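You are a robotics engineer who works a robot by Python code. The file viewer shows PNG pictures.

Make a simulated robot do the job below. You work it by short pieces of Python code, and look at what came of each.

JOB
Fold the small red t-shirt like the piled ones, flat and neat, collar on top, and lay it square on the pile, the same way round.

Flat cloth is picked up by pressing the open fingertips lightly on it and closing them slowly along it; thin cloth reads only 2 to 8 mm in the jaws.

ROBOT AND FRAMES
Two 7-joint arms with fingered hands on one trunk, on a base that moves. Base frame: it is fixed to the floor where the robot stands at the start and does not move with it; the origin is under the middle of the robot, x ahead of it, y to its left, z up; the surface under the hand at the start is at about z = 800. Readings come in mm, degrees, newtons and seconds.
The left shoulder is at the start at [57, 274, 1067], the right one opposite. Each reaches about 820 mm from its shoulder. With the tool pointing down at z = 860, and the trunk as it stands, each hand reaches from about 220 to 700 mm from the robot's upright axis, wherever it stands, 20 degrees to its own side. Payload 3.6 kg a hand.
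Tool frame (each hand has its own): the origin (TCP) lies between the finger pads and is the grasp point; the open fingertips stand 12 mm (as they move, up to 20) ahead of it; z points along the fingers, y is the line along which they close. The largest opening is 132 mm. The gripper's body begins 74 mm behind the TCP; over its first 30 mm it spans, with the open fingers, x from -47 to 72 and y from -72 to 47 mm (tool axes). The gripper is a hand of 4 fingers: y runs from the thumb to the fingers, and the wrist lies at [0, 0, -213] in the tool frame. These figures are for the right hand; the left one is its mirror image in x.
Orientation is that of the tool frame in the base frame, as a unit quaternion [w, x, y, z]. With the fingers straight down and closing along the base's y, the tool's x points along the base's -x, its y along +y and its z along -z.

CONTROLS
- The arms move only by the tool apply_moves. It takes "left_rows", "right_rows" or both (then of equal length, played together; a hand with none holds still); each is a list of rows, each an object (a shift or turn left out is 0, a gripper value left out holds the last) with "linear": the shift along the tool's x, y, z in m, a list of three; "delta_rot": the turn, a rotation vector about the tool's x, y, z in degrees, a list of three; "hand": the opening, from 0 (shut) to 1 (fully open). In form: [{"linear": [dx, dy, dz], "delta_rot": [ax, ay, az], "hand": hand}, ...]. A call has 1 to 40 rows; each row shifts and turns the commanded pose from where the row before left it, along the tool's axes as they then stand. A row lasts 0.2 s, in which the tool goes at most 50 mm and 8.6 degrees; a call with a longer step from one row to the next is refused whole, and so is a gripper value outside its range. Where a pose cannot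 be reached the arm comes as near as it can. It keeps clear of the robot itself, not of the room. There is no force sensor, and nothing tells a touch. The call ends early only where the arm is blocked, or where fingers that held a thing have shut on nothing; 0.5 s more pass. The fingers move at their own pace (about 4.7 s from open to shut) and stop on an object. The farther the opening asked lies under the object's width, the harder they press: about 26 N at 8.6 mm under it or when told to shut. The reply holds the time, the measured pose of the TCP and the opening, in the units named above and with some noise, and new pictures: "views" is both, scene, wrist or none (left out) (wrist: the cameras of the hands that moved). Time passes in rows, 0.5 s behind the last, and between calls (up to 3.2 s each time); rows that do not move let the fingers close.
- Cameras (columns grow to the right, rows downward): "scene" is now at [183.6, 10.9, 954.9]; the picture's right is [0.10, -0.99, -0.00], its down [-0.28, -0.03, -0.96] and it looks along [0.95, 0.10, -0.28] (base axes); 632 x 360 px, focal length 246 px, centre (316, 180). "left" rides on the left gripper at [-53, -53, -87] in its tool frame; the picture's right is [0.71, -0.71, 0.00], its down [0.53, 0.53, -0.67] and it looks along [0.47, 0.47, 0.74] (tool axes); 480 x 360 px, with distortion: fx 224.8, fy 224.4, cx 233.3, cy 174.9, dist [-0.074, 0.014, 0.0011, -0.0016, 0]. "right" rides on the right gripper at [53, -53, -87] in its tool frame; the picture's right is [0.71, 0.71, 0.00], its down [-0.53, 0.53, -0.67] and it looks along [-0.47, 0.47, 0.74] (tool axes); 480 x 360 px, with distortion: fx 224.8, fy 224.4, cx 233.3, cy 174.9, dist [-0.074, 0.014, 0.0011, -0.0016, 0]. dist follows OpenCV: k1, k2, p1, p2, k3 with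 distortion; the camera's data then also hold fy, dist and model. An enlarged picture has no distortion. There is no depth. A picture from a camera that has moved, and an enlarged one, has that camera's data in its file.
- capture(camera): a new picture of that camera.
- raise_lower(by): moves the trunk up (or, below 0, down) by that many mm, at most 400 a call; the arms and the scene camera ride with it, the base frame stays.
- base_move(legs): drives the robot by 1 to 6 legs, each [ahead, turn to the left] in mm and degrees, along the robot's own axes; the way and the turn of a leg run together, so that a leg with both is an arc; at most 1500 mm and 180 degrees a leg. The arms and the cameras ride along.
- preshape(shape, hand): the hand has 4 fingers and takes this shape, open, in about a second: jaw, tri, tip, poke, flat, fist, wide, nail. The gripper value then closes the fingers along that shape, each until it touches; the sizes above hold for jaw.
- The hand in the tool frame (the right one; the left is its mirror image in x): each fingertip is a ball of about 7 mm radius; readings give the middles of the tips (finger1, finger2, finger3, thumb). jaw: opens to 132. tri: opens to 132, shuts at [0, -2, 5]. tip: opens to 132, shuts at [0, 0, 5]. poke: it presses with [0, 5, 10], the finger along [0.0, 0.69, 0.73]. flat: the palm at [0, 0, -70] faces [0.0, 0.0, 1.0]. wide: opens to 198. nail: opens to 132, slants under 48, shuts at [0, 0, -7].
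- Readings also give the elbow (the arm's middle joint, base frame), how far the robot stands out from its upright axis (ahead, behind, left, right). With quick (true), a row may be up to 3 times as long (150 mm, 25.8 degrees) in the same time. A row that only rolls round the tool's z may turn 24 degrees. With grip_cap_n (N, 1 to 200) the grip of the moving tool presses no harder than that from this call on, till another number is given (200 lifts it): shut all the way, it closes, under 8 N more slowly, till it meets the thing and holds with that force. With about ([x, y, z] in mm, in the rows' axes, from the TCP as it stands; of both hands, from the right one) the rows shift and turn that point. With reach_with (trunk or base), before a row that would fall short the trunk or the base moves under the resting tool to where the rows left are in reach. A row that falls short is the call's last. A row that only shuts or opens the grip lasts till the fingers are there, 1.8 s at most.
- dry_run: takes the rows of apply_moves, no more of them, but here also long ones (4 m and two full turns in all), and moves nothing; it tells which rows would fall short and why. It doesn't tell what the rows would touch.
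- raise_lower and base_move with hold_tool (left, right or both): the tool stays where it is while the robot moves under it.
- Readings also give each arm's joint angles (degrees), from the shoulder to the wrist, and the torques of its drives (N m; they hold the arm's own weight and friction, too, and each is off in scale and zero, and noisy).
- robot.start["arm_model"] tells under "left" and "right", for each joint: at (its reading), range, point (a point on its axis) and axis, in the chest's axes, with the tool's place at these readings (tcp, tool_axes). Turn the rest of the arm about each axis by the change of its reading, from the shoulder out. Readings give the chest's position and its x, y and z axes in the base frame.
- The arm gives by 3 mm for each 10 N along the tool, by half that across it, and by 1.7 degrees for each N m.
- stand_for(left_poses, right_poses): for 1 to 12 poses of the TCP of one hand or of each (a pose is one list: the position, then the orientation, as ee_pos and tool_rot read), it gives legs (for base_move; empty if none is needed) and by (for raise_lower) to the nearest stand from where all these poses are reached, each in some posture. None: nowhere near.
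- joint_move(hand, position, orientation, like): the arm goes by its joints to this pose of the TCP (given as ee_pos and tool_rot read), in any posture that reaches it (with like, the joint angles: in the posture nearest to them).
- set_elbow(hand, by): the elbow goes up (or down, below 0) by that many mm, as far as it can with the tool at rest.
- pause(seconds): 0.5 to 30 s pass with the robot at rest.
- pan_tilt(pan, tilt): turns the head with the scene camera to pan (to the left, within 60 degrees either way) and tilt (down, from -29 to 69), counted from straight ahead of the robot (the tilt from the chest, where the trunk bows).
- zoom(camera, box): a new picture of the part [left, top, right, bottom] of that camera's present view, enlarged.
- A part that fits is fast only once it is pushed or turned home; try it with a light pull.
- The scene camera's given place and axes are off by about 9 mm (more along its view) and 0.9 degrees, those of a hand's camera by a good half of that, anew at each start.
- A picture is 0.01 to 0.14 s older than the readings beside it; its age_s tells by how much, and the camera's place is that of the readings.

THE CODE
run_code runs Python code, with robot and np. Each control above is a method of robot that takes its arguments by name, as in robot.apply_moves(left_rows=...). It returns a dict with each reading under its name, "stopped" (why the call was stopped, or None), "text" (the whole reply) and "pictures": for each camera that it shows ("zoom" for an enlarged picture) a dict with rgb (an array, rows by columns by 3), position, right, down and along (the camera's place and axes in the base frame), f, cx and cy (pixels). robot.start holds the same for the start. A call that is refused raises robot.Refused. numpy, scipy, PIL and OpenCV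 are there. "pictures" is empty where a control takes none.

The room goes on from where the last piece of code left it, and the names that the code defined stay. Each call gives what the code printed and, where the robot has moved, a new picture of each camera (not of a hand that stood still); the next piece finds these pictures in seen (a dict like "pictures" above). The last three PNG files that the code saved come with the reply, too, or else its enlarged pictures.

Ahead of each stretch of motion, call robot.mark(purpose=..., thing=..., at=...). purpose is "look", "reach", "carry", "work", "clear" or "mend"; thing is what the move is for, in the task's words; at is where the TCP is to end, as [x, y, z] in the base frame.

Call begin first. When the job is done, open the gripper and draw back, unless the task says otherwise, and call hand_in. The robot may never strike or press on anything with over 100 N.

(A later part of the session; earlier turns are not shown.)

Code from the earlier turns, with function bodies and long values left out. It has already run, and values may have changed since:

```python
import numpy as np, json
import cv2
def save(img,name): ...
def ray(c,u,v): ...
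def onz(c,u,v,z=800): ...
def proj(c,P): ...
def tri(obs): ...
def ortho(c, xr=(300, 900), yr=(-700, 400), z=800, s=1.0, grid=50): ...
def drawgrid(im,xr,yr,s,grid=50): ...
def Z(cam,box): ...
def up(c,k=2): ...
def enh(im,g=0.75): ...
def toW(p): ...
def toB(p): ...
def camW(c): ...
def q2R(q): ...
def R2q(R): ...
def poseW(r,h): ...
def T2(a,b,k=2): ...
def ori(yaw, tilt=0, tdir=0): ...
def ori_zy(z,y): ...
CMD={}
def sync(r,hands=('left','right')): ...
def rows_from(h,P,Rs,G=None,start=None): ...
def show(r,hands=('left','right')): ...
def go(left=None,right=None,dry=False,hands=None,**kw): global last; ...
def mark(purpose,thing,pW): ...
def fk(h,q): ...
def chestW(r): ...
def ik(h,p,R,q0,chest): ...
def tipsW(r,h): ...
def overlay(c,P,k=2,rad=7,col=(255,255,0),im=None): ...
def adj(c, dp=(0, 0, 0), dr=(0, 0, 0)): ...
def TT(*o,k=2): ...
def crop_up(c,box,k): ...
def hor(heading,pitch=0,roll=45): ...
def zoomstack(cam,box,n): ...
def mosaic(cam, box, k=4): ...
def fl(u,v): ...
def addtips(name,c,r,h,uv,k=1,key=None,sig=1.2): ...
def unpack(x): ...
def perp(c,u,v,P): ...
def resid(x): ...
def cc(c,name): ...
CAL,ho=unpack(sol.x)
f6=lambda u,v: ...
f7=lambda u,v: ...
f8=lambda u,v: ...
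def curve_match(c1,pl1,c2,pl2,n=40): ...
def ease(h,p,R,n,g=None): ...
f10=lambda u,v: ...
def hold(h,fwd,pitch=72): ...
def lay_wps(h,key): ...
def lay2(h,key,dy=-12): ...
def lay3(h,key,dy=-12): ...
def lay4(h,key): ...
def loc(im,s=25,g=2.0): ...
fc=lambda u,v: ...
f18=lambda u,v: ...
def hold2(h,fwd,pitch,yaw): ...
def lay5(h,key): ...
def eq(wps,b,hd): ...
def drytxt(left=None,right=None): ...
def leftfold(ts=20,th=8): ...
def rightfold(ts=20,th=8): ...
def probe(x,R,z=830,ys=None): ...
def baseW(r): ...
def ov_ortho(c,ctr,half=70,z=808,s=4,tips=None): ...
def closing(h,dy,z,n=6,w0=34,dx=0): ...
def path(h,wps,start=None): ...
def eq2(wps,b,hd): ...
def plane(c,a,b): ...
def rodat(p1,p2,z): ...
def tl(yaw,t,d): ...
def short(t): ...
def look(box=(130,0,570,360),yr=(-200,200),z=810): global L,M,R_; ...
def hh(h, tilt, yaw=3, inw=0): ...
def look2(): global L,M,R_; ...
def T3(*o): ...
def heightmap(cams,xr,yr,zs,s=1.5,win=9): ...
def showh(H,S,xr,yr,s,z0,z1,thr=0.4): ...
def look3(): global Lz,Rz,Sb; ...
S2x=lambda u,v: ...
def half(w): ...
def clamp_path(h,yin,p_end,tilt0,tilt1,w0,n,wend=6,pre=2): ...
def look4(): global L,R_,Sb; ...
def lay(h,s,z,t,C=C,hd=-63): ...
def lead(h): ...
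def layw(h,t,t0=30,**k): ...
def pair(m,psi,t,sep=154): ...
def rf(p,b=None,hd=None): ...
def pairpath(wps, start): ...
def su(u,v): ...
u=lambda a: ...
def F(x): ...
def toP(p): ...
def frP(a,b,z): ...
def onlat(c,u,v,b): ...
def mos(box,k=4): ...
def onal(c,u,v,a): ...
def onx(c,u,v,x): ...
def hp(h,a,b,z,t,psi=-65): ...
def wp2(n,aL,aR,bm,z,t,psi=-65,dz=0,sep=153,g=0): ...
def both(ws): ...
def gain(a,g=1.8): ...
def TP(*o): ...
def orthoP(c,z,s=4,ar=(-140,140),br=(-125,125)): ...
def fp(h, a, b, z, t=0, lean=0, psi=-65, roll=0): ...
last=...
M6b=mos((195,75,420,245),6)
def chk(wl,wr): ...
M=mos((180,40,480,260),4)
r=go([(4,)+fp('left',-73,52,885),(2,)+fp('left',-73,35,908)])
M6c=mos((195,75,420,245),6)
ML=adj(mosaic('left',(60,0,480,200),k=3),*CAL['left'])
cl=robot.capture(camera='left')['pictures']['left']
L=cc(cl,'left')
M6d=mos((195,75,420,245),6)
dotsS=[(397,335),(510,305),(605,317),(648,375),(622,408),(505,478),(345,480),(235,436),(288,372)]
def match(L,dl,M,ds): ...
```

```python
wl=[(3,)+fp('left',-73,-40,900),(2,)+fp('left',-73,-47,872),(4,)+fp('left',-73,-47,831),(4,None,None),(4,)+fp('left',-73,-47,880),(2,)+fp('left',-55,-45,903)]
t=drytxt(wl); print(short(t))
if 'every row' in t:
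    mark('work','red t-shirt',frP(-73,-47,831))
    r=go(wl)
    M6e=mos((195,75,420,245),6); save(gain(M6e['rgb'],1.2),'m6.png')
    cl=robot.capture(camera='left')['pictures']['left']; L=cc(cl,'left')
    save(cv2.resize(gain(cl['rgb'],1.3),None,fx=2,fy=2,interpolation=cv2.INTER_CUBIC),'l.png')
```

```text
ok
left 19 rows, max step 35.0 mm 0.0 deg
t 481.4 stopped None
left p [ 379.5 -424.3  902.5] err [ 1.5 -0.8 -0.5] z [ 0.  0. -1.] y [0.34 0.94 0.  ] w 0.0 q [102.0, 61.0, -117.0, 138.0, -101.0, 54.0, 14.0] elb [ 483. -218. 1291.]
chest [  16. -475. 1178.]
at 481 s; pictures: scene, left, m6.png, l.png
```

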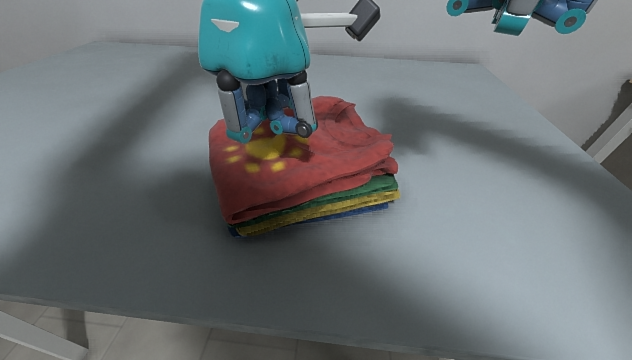

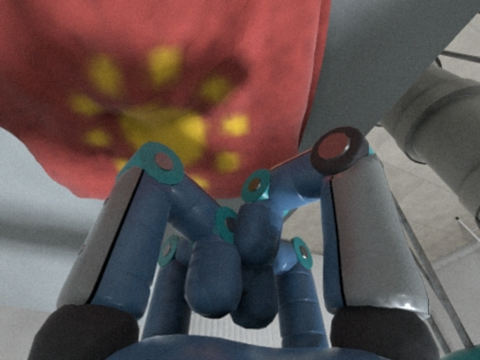

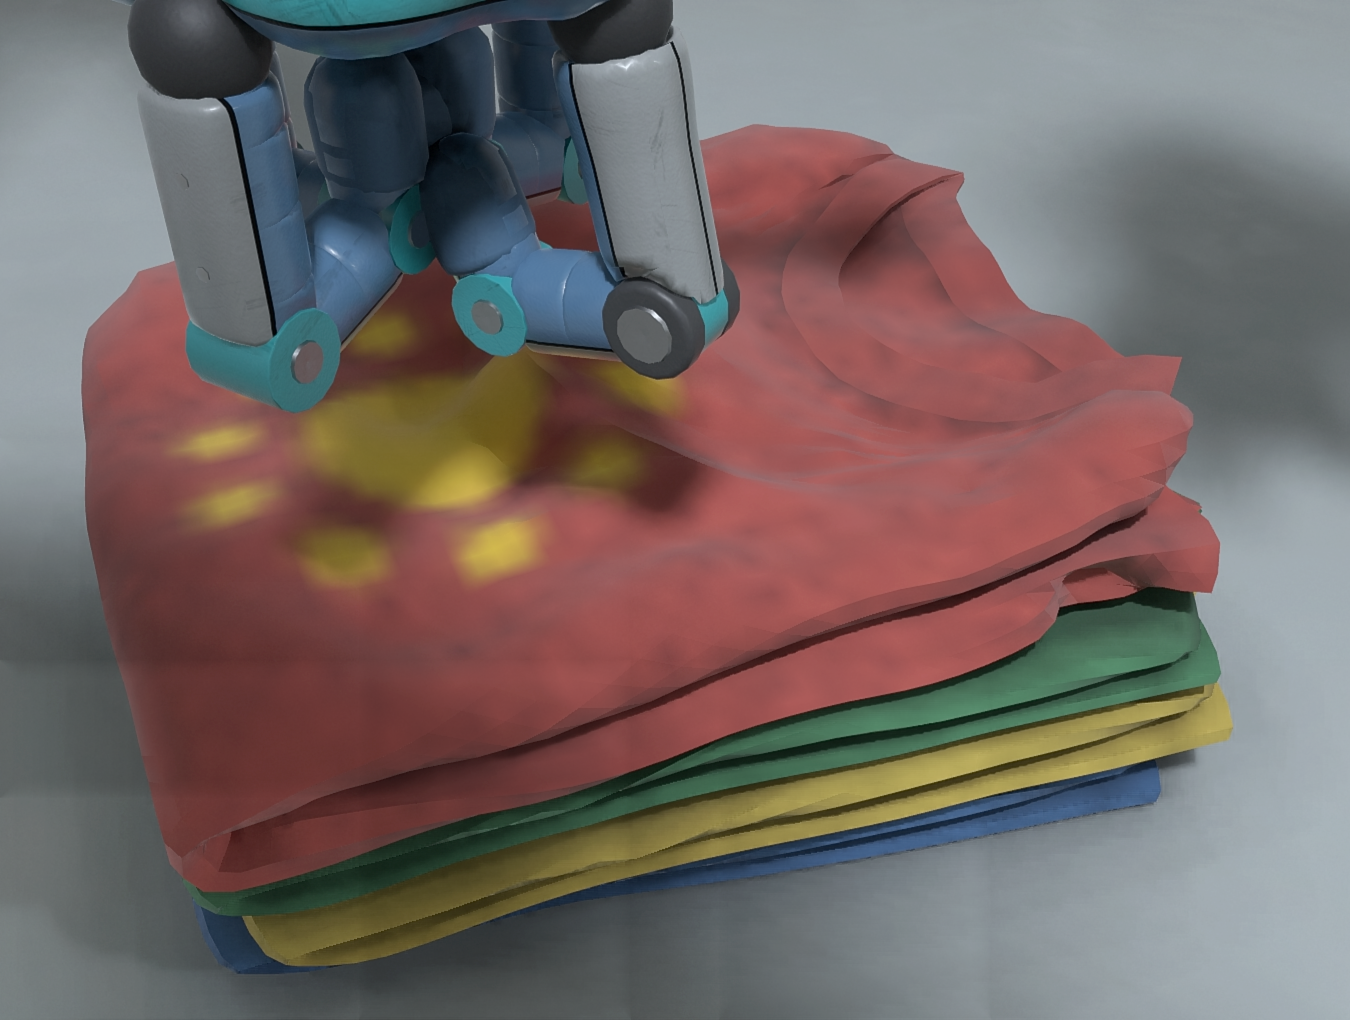

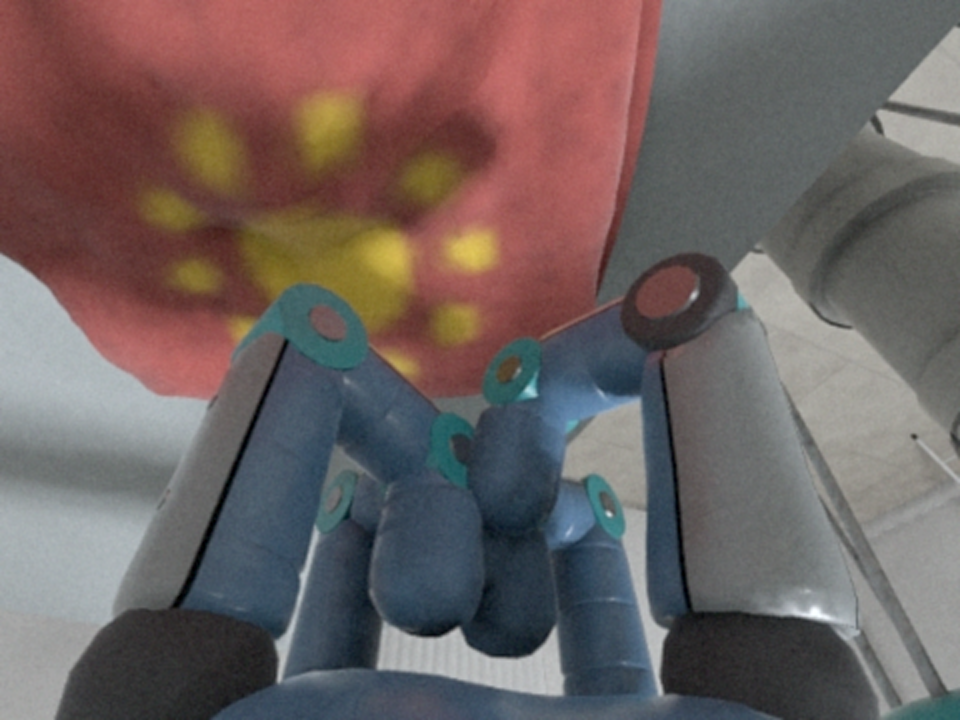

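```python
for dl,ds in [((472,250),(498,548)),((456,323),(345,558)),((430,177),(605,465)),((330,128),(645,388)),((195,275),(385,335))]:
    print(TP((L,dl[0]/2,dl[1]/2),(M6e,)+ds))
print('near edge',[onlat(M6e,u_,v_,-88).round() for u_,v_ in [(200,850),(350,785),(560,728),(800,640),(1000,575),(1150,500)]])
print('near edge low',[onlat(M6e,u_,v_,-88).round() for u_,v_ in [(210,890),(400,835),(620,778),(800,715),(1000,660)]])
print('far edge',[onlat(M6d,u_,v_,82).round() for u_,v_ in [(160,268),(300,237),(450,173),(600,147),(760,125),(860,133)]])
```

```text
(array([-46.2, -45.4, 873.4]), array([1.8, 1.8]))
(array([-73. , -39.3, 872.4]), array([1.1, 1.1]))
(array([-22.8, -36.4, 881. ]), array([1.7, 1.7]))
(array([ -9.7, -17. , 884.1]), array([2.3, 2.3]))
(array([-53.3,  38.3, 871.4]), array([0.9, 0.9]))
near edge [array([-105.,  -88.,  856.]), array([-79., -88., 863.]), array([-44., -88., 865.]), array([ -0., -88., 874.]), array([ 37., -88., 879.]), array([ 65., -88., 890.])]
near edge low [array([-106.,  -88.,  845.]), array([-73., -88., 848.]), array([-33., -88., 849.]), array([  1., -88., 855.]), array([ 41., -88., 857.])]
far edge [array([-99.,  82., 871.]), array([-66.,  82., 874.]), array([-28.,  82., 886.]), array([ 10.,  82., 888.]), array([ 52.,  82., 888.]), array([ 80.,  82., 883.])]
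at 481 s; pictures: none, as the robot has not moved
```

```python
wl=[(2,)+fp('left',3,-46,898),(2,)+fp('left',10,-47,870),(3,)+fp('left',10,-47,837),(4,None,None),(3,)+fp('left',10,-47,880),(2,)+fp('left',14,-15,900),(2,)+fp('left',22,48,893),(2,)+fp('left',24,54,868),(3,)+fp('left',24,54,836),(4,None,None),(3,)+fp('left',24,54,885),(4,)+fp('left',30,62,985)]
n=sum(w[0] for w in wl)
t=drytxt(wl); print(n,short(t))
wr=None
if 'every row' not in t:
    wr=[(4,)+fp('right',165,-135,1005,0,4),(n-4,None,None)]
    t=drytxt(wl,wr); print(short(t))
if 'every row' in t:
    mark('work','red t-shirt',frP(24,54,836))
    r=go(wl,wr)
    M6f=mos((195,75,420,245),6); save(gain(M6f['rgb'],1.2),'m6.png')
    cl=robot.capture(camera='left')['pictures']['left']; L=cc(cl,'left')
    cr=robot.capture(camera='right')['pictures']['right']; Rr=cc(cr,'right')
    save(np.hstack([cv2.resize(gain(c['rgb'],1.3),None,fx=2,fy=2,interpolation=cv2.INTER_CUBIC) for c in (cl,cr)]),'h.png')
```

```text
34 ok
left 34 rows, max step 37.9 mm 0.0 deg
t 488.7 stopped None
left p [ 512.9 -451.1  985.3] err [ 1.  -0.5  0.3] z [-0. -0. -1.] y [ 0.34  0.94 -0.  ] w 0.0 q [107.0, 67.0, -110.0, 112.0, -74.0, 64.0, -24.0] elb [ 468. -189. 1318.]
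chest [  17. -475. 1178.]
at 489 s; pictures: scene, left, m6.png, h.png
```

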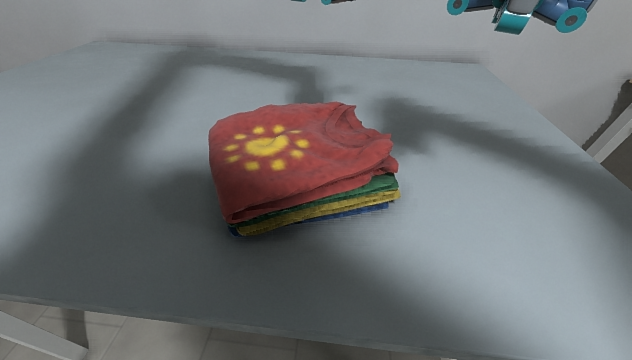

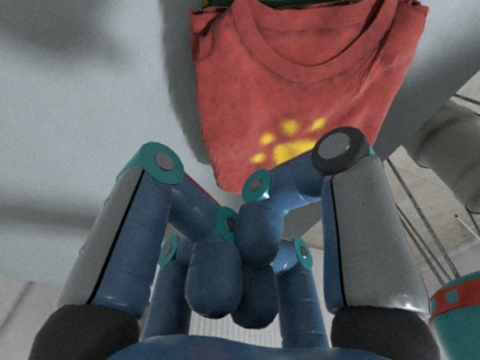

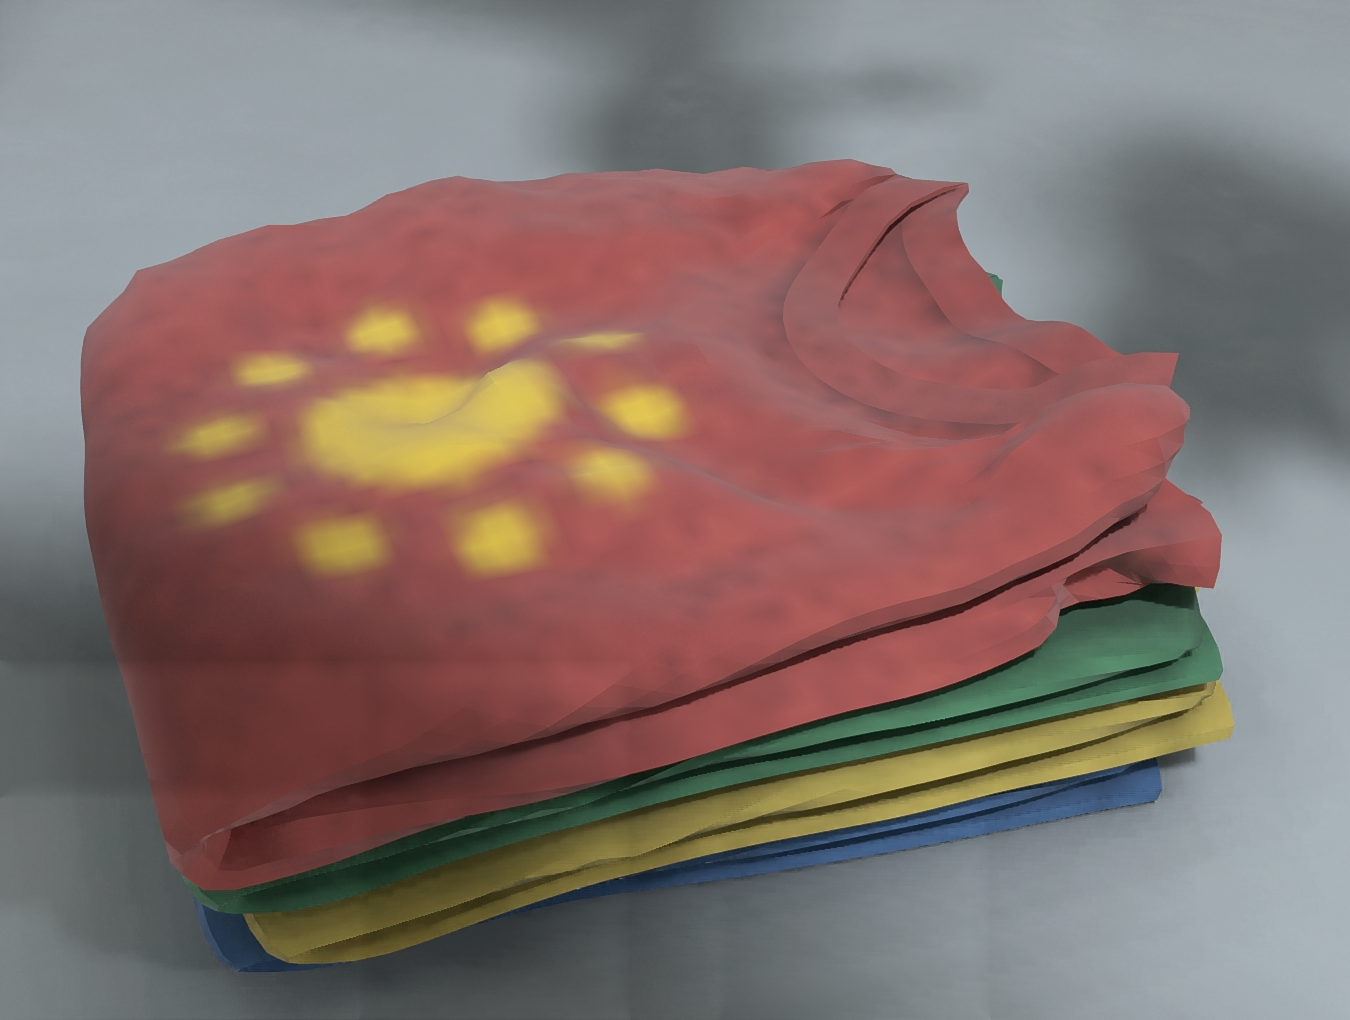

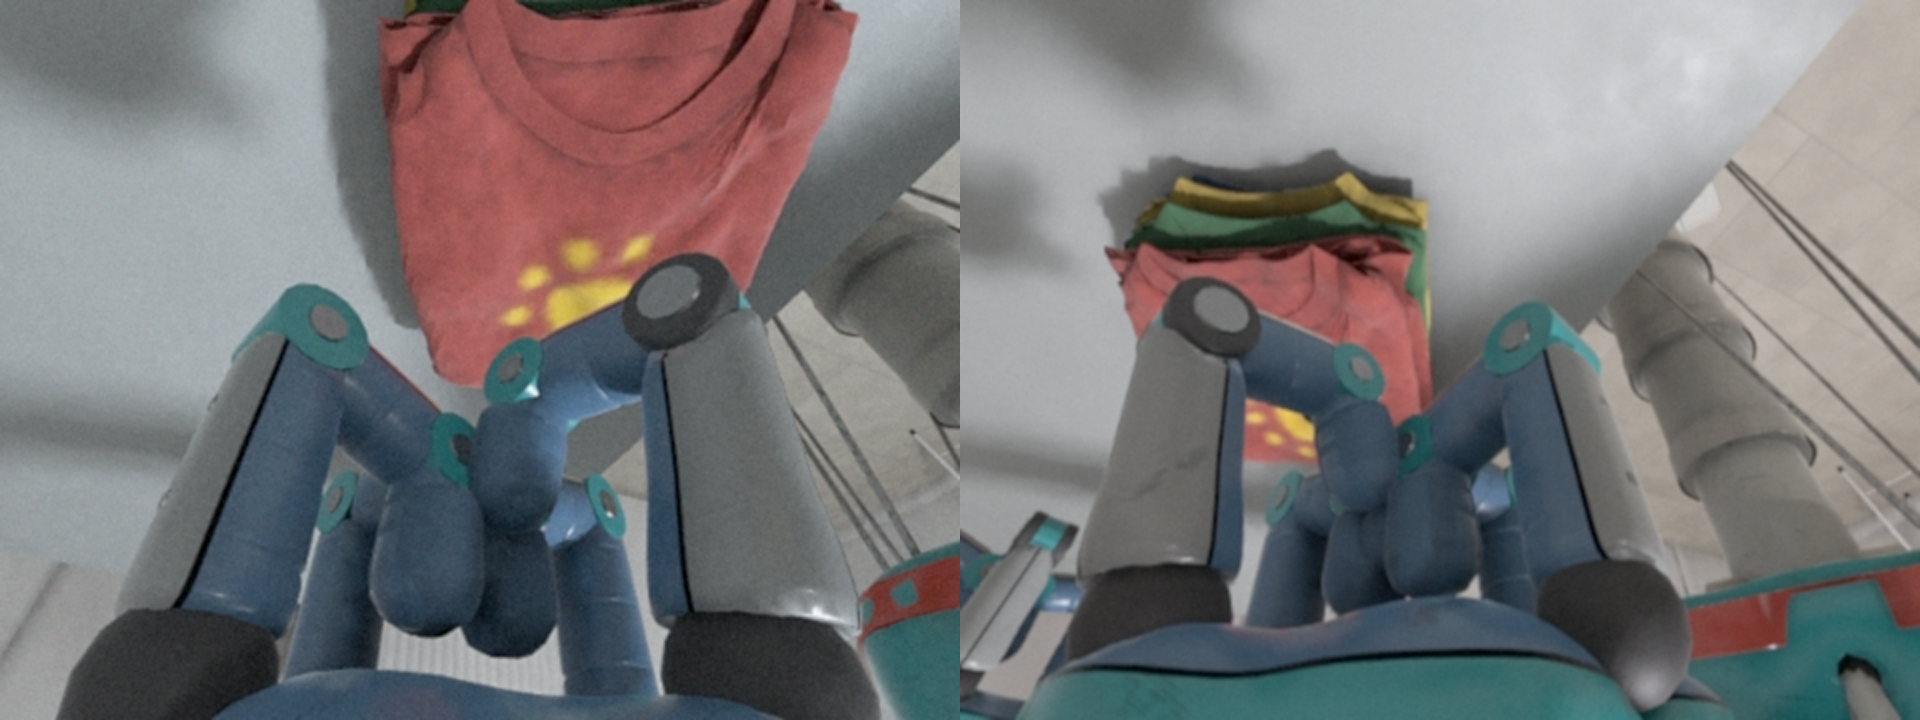

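```python
ML=adj(mosaic('left',(170,0,450,210),k=4),*CAL['left']); MR=adj(mosaic('right',(55,65,255,240),k=5),*CAL['right'])
save(gain(ML['rgb'],1.3),'ml.png'); save(gain(MR['rgb'],1.3),'mr.png')
save(np.hstack([gain(orthoP(ML,872,s=3),1.3),gain(orthoP(M6f,875,s=3),1.2)]),'o.png')
```

```text
at 489 s; pictures: ml.png, mr.png, o.png
```

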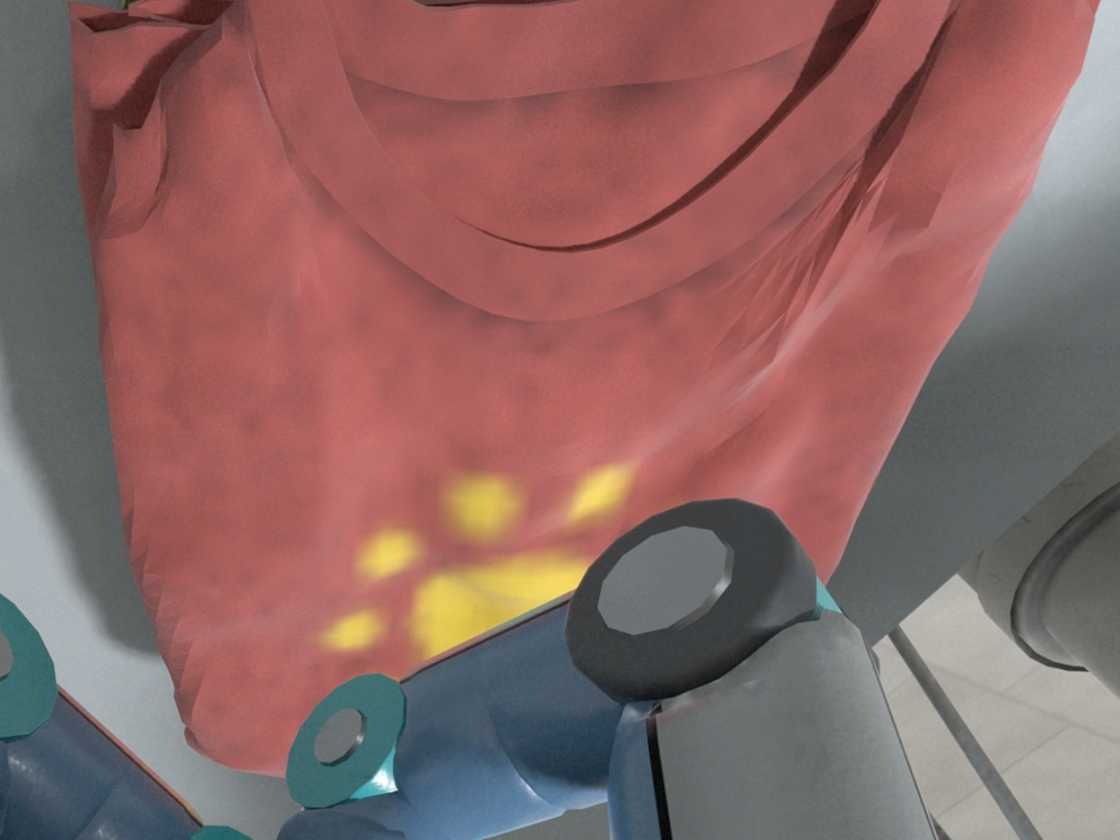

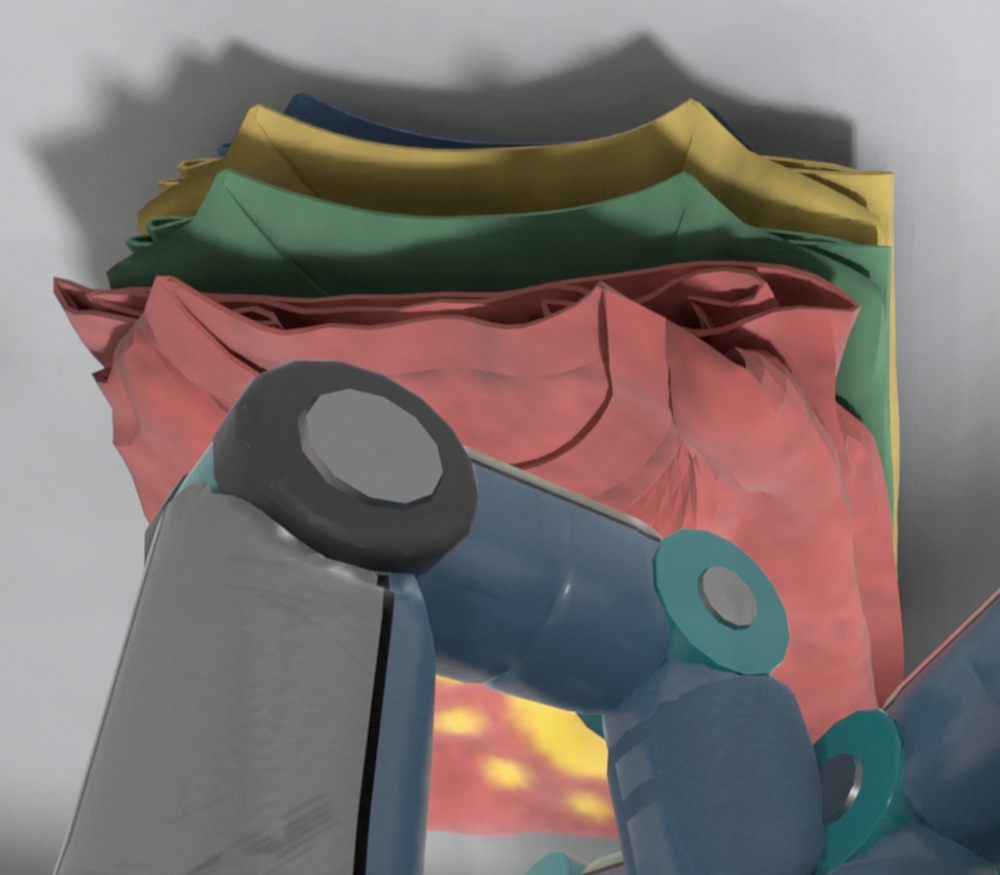

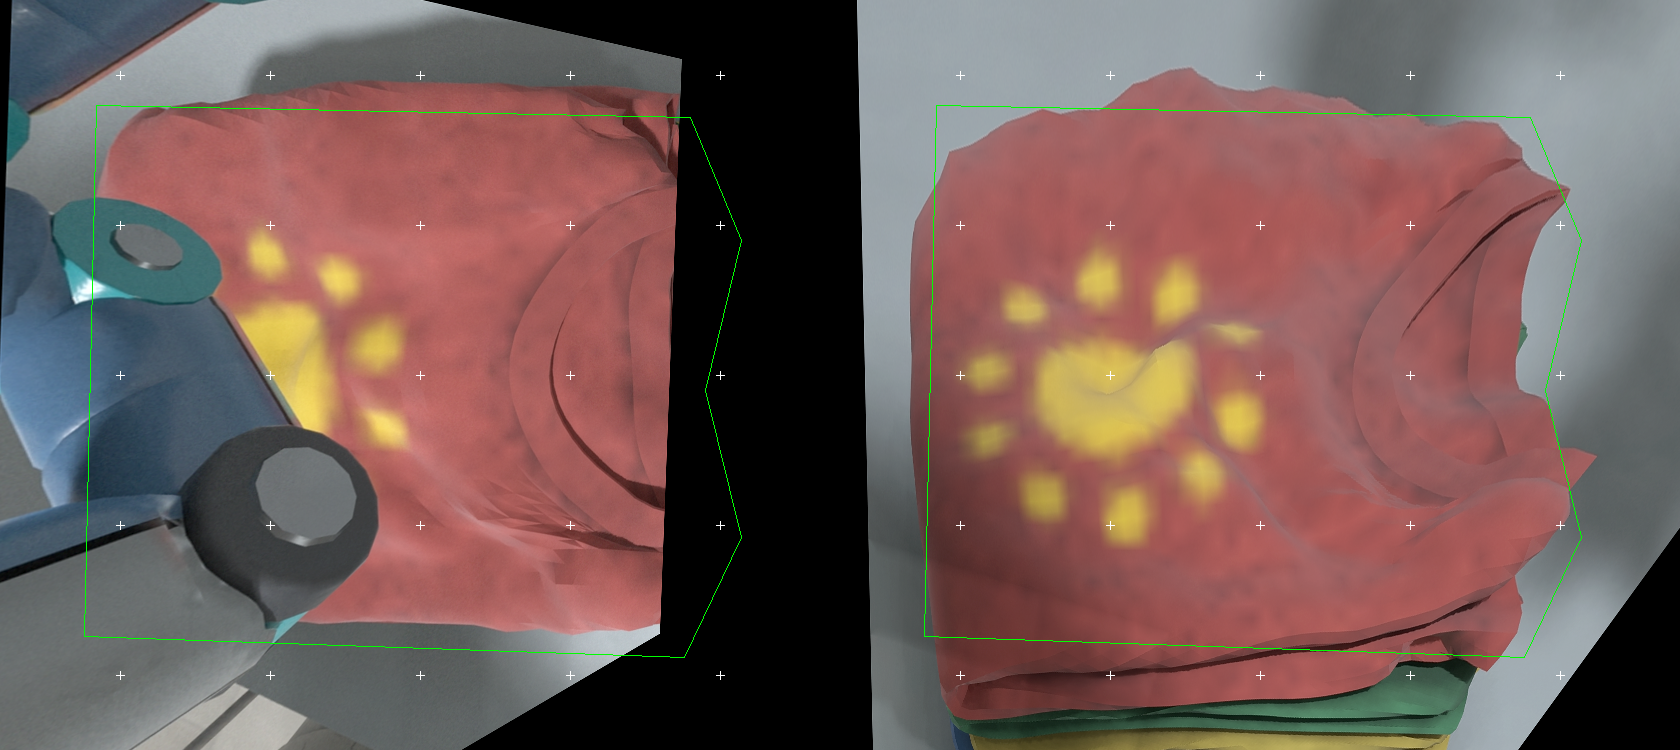

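```python
print('near tip',TP((MR,603,285),(M6f,1178,354)),'far tip',TP((MR,162,277),(M6f,967,184)))
print('near hem',TP((MR,859,308),(M6f,1215,587)),'near shoulder',TP((MR,770,355),(M6f,1186,405)))
print('green tips',TP((MR,225,172),(M6f,1001,278)),'green hem near',TP((MR,890,247),(M6f,1221,676)))
print('collar low',TP((ML,555,250),(M6f,838,310)))
for dl,ds in [((482,505),(600,341)),((388,552),(502,327)),((352,631),(382,333)),((603,490),(645,412))]: print(TP((ML,)+dl,(M6f,)+ds))
print(last['right_fingertips'], toP(CMD['right'][0]))
```

```text
near tip (array([ 98.7, -43.2, 887.1]), array([0.4, 0.4])) far tip (array([ 96.7,  49.6, 880.7]), array([0.6, 0.6]))
near hem (array([ 82.6, -89.9, 867.2]), array([1.2, 1.2])) near shoulder (array([ 84.2, -71.6, 892.8]), array([3., 3.]))
green tips (array([107.6,  44.3, 855.7]), array([0.4, 0.4])) green hem near (array([ 86.3, -95.3, 847.5]), array([1.2, 1.2]))
collar low (array([ 44.6,   5.3, 878.6]), array([0.8, 0.8]))
(array([-10.1,  11.2, 877.2]), array([0.6, 0.6]))
(array([-27. ,  32. , 871.2]), array([0.1, 0.1]))
(array([-53.1,  40.1, 869.5]), array([0.1, 0.1]))
(array([ -7.9, -16.7, 876.3]), array([0.4, 0.4]))
[[10.7, 0.2, -58.6], [0.0, 2.1, -51.9], [-9.9, 0.3, -57.9], [-0.2, -9.6, -42.9]] [ 125. -100.  990.]
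at 489 s; pictures: none, as the robot has not moved
```

```python
wr=[(5,)+fp('right',66,-42,905,0,2),(2,)+fp('right',59,-35,875,0,0),(4,)+fp('right',59,-36,836,0,0),(4,None,None),(3,)+fp('right',59,-36,882,0,0),(5,)+fp('right',125,-115,1000,0,4)]
n=sum(w[0] for w in wr)
wl=[(6,)+fp('left',-20,165,1015,0,0),(n-6,None,None)]
t=drytxt(wl,wr); print(n,short(t))
if 'every row' in t:
    mark('work','red t-shirt',frP(59,-36,836))
    r=go(wl,wr)
    M6g=mos((195,75,420,245),6); save(gain(M6g['rgb'],1.2),'m6.png')
    MR=adj(mosaic('right',(45,65,245,240),k=5),*CAL['right']); save(gain(MR['rgb'],1.3),'mr.png')
```

```text
23 right:row 4, 5, 6, 7, 8, 9, 10 (row 4: meet the robot's body; short by 9.0 mm and 0.0 degrees
at 489 s; pictures: scene
```

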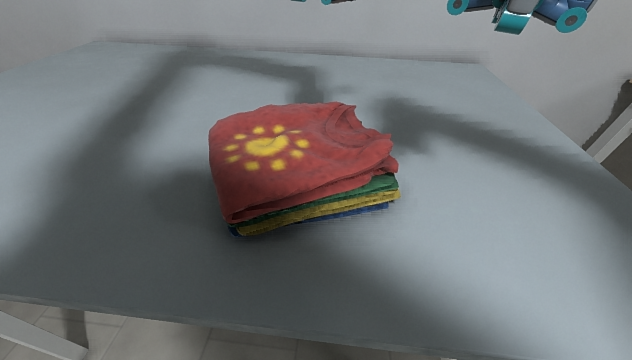

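```python
wl=[(4,)+fp('left',55,-25,900),(2,)+fp('left',59,-35,872),(3,)+fp('left',59,-36,836),(4,None,None),(3,)+fp('left',59,-36,882),(7,)+fp('left',-10,130,1010)]
n=sum(w[0] for w in wl)
t=drytxt(wl); print(n,short(t))
wr=None
if 'every row' not in t:
    wr=[(4,)+fp('right',175,-150,1010,0,4),(n-4,None,None)]
    t=drytxt(wl,wr); print(short(t))
print([round(float(v)) for v in np.linalg.norm(np.diff(path('left',wl)[0],axis=0),axis=1)])
```

```text
23 ok
[35, 28, 22, 17, 14, 15, 14, 6, 0, 0, 0, 0, 8, 18, 19, 17, 22, 27, 33, 38, 43, 47]
at 489 s; pictures: scene
```

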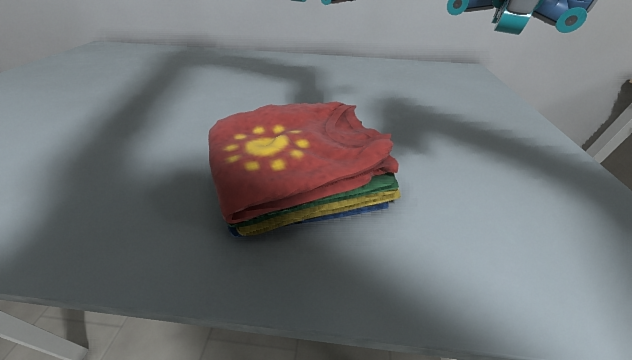

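```python
wl=[(5,)+fp('left',55,-25,900),(2,)+fp('left',59,-35,872),(3,)+fp('left',59,-36,836),(4,None,None),(3,)+fp('left',59,-36,882),(5,)+fp('left',20,70,985),(3,)+fp('left',0,115,1012)]
n=sum(w[0] for w in wl)
wr=[(4,)+fp('right',160,-165,1010,0,4),(n-4,None,None)]
t=drytxt(wl,wr); print(short(t))
if 'every row' in t:
    mark('work','red t-shirt',frP(59,-36,836))
    r=go(wl,wr)
    M6g=mos((195,75,420,245),6); save(gain(M6g['rgb'],1.2),'m6.png')
    cl=robot.capture(camera='left')['pictures']['left']; L=cc(cl,'left')
    cr=robot.capture(camera='right')['pictures']['right']; Rr=cc(cr,'right')
    save(np.hstack([cv2.resize(gain(c['rgb'],1.3),None,fx=2,fy=2,interpolation=cv2.INTER_CUBIC) for c in (cl,cr)]),'h.png')
```

```text
ok
left 25 rows, max step 37.2 mm 0.0 deg
right 25 rows, max step 24.9 mm 0.0 deg
t 494.2 stopped None
left p [ 546.8 -400.9 1012.8] err [ 1.3 -1.1  0.8] z [ 0.  0. -1.] y [0.35 0.94 0.  ] w 0.0 q [108.0, 76.0, -110.0, 110.0, -72.0, 69.0, -34.0] elb [ 452. -143. 1322.]
right p [ 369.8 -669.9 1008.3] err [ 1.2 -0.5 -1.7] z [ 0.07  0.03 -1.  ] y [-0.94  0.35 -0.05] w 0.0 q [92.0, 28.0, -73.0, 97.0, -88.0, 86.0, 79.0] elb [ 179. -906. 1222.]
chest [  16. -475. 1179.]
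at 494 s; pictures: scene, right, left, m6.png, h.png
```

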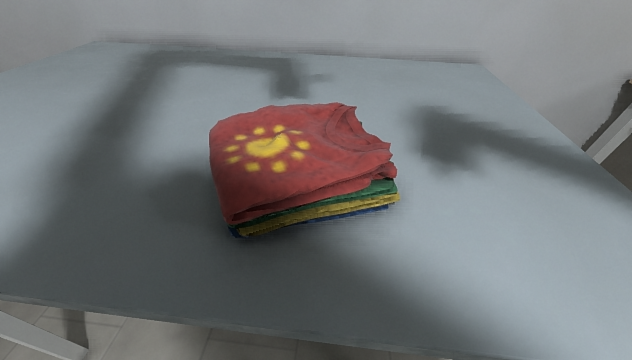

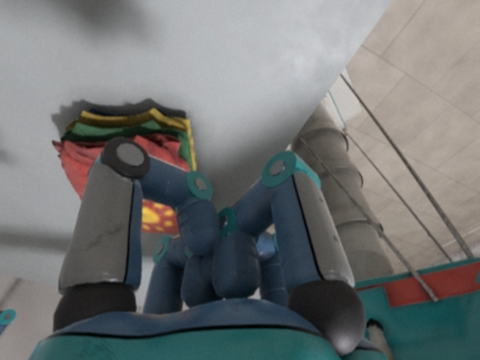

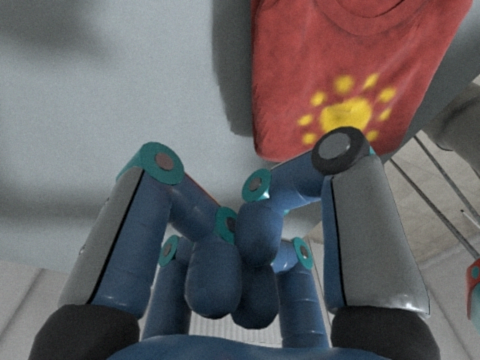

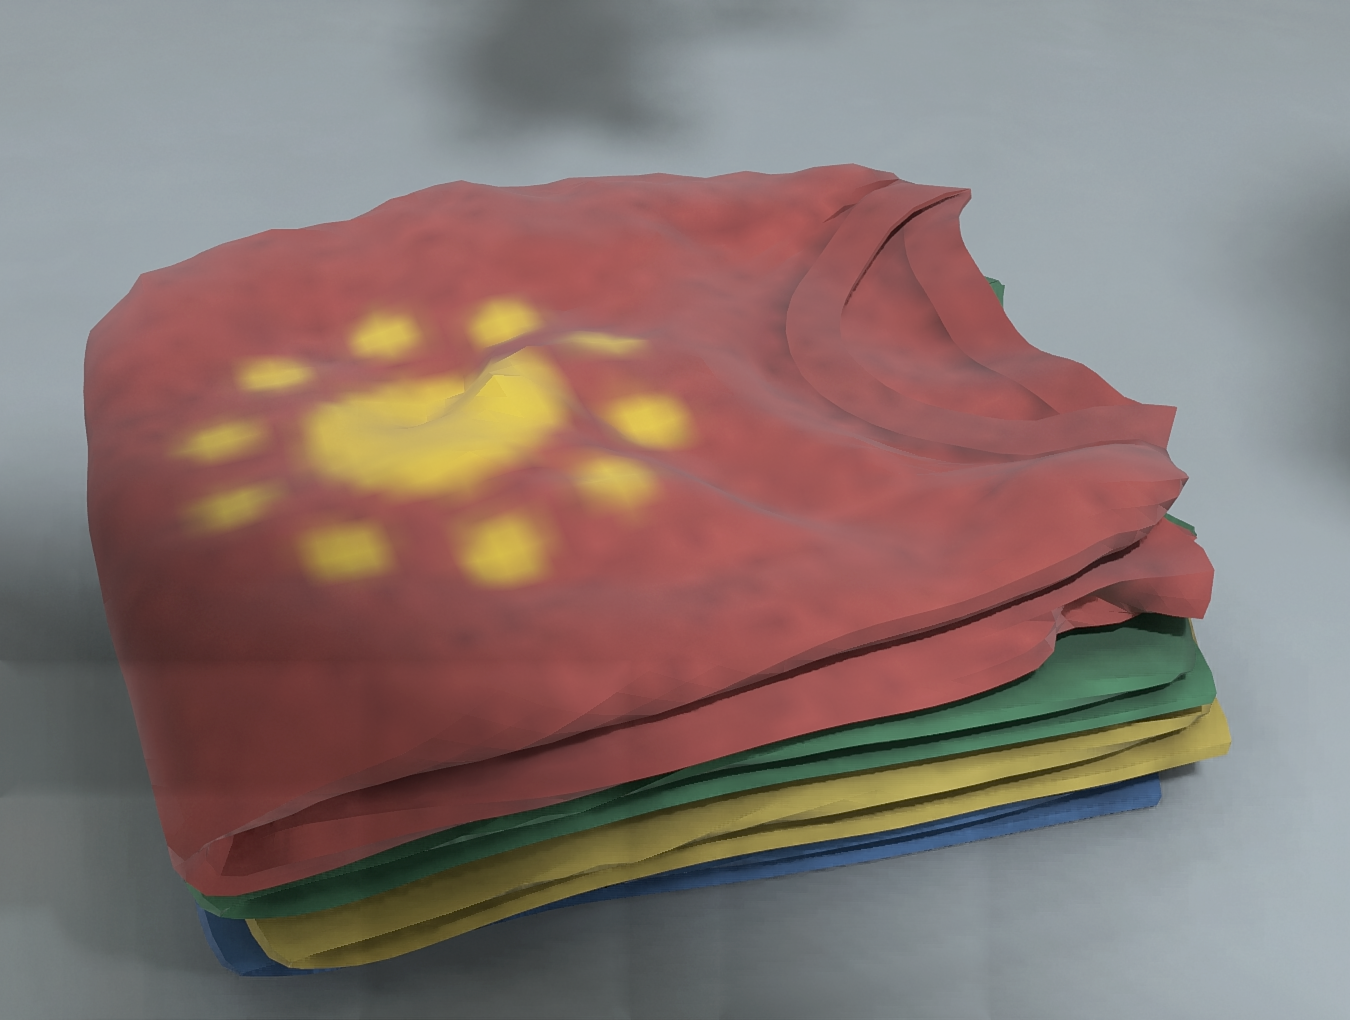

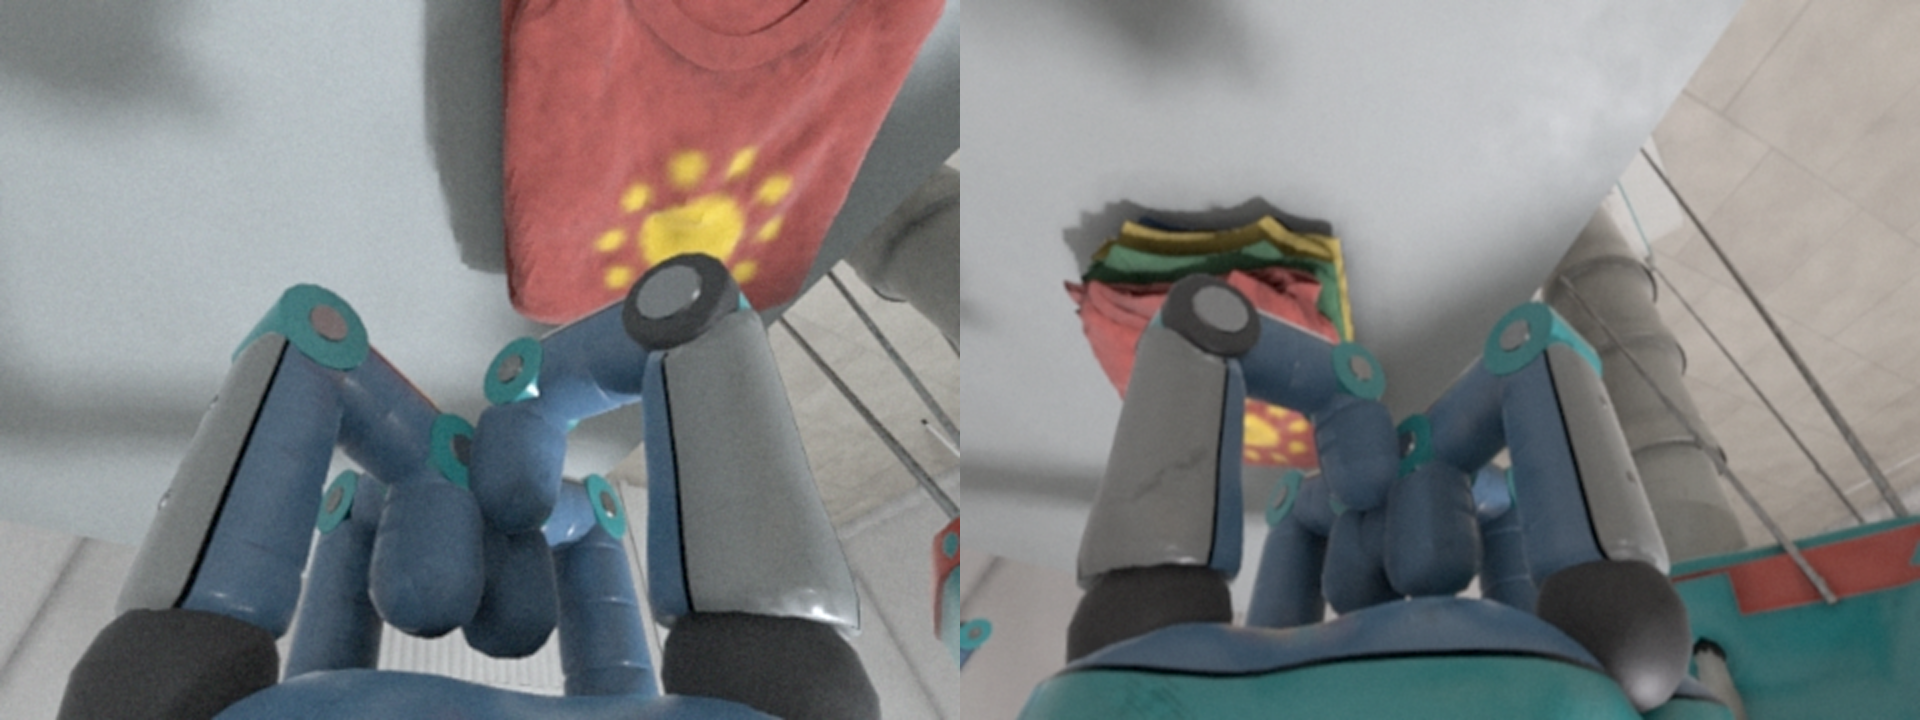

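```python
mark('clear','red t-shirt',CMD['left'][0])
for h in ('left','right'):
    r=robot.preshape(shape='jaw',hand=h); last=r; print(h,r['stopped'])
print(r['left_gripper_width'],r['right_gripper_width'],[round(float(tipsW(r,h)[:,2].min())) for h in ('left','right')])
M6h=mos((195,75,420,245),6); save(gain(M6h['rgb'],1.2),'m6.png')
print('change',np.abs(M6h['rgb'].astype(int)-M6g['rgb'])[150:,:1250].mean())
cl=robot.capture(camera='left')['pictures']['left']; L=cc(cl,'left')
cr=robot.capture(camera='right')['pictures']['right']; Rr=cc(cr,'right')
MR=adj(mosaic('right',(35,90,225,250),k=5),*CAL['right']); save(gain(MR['rgb'],1.3),'mr.png')
save(np.hstack([gain(orthoP(L,872,s=3),1.3),gain(orthoP(MR,872,s=3),1.2)]),'o.png')
```

```text
left None
right None
131.6 125.3 [1005, 995]
change 1.6463653639846743
at 496 s; pictures: scene, right, left, m6.png, mr.png, o.png
```

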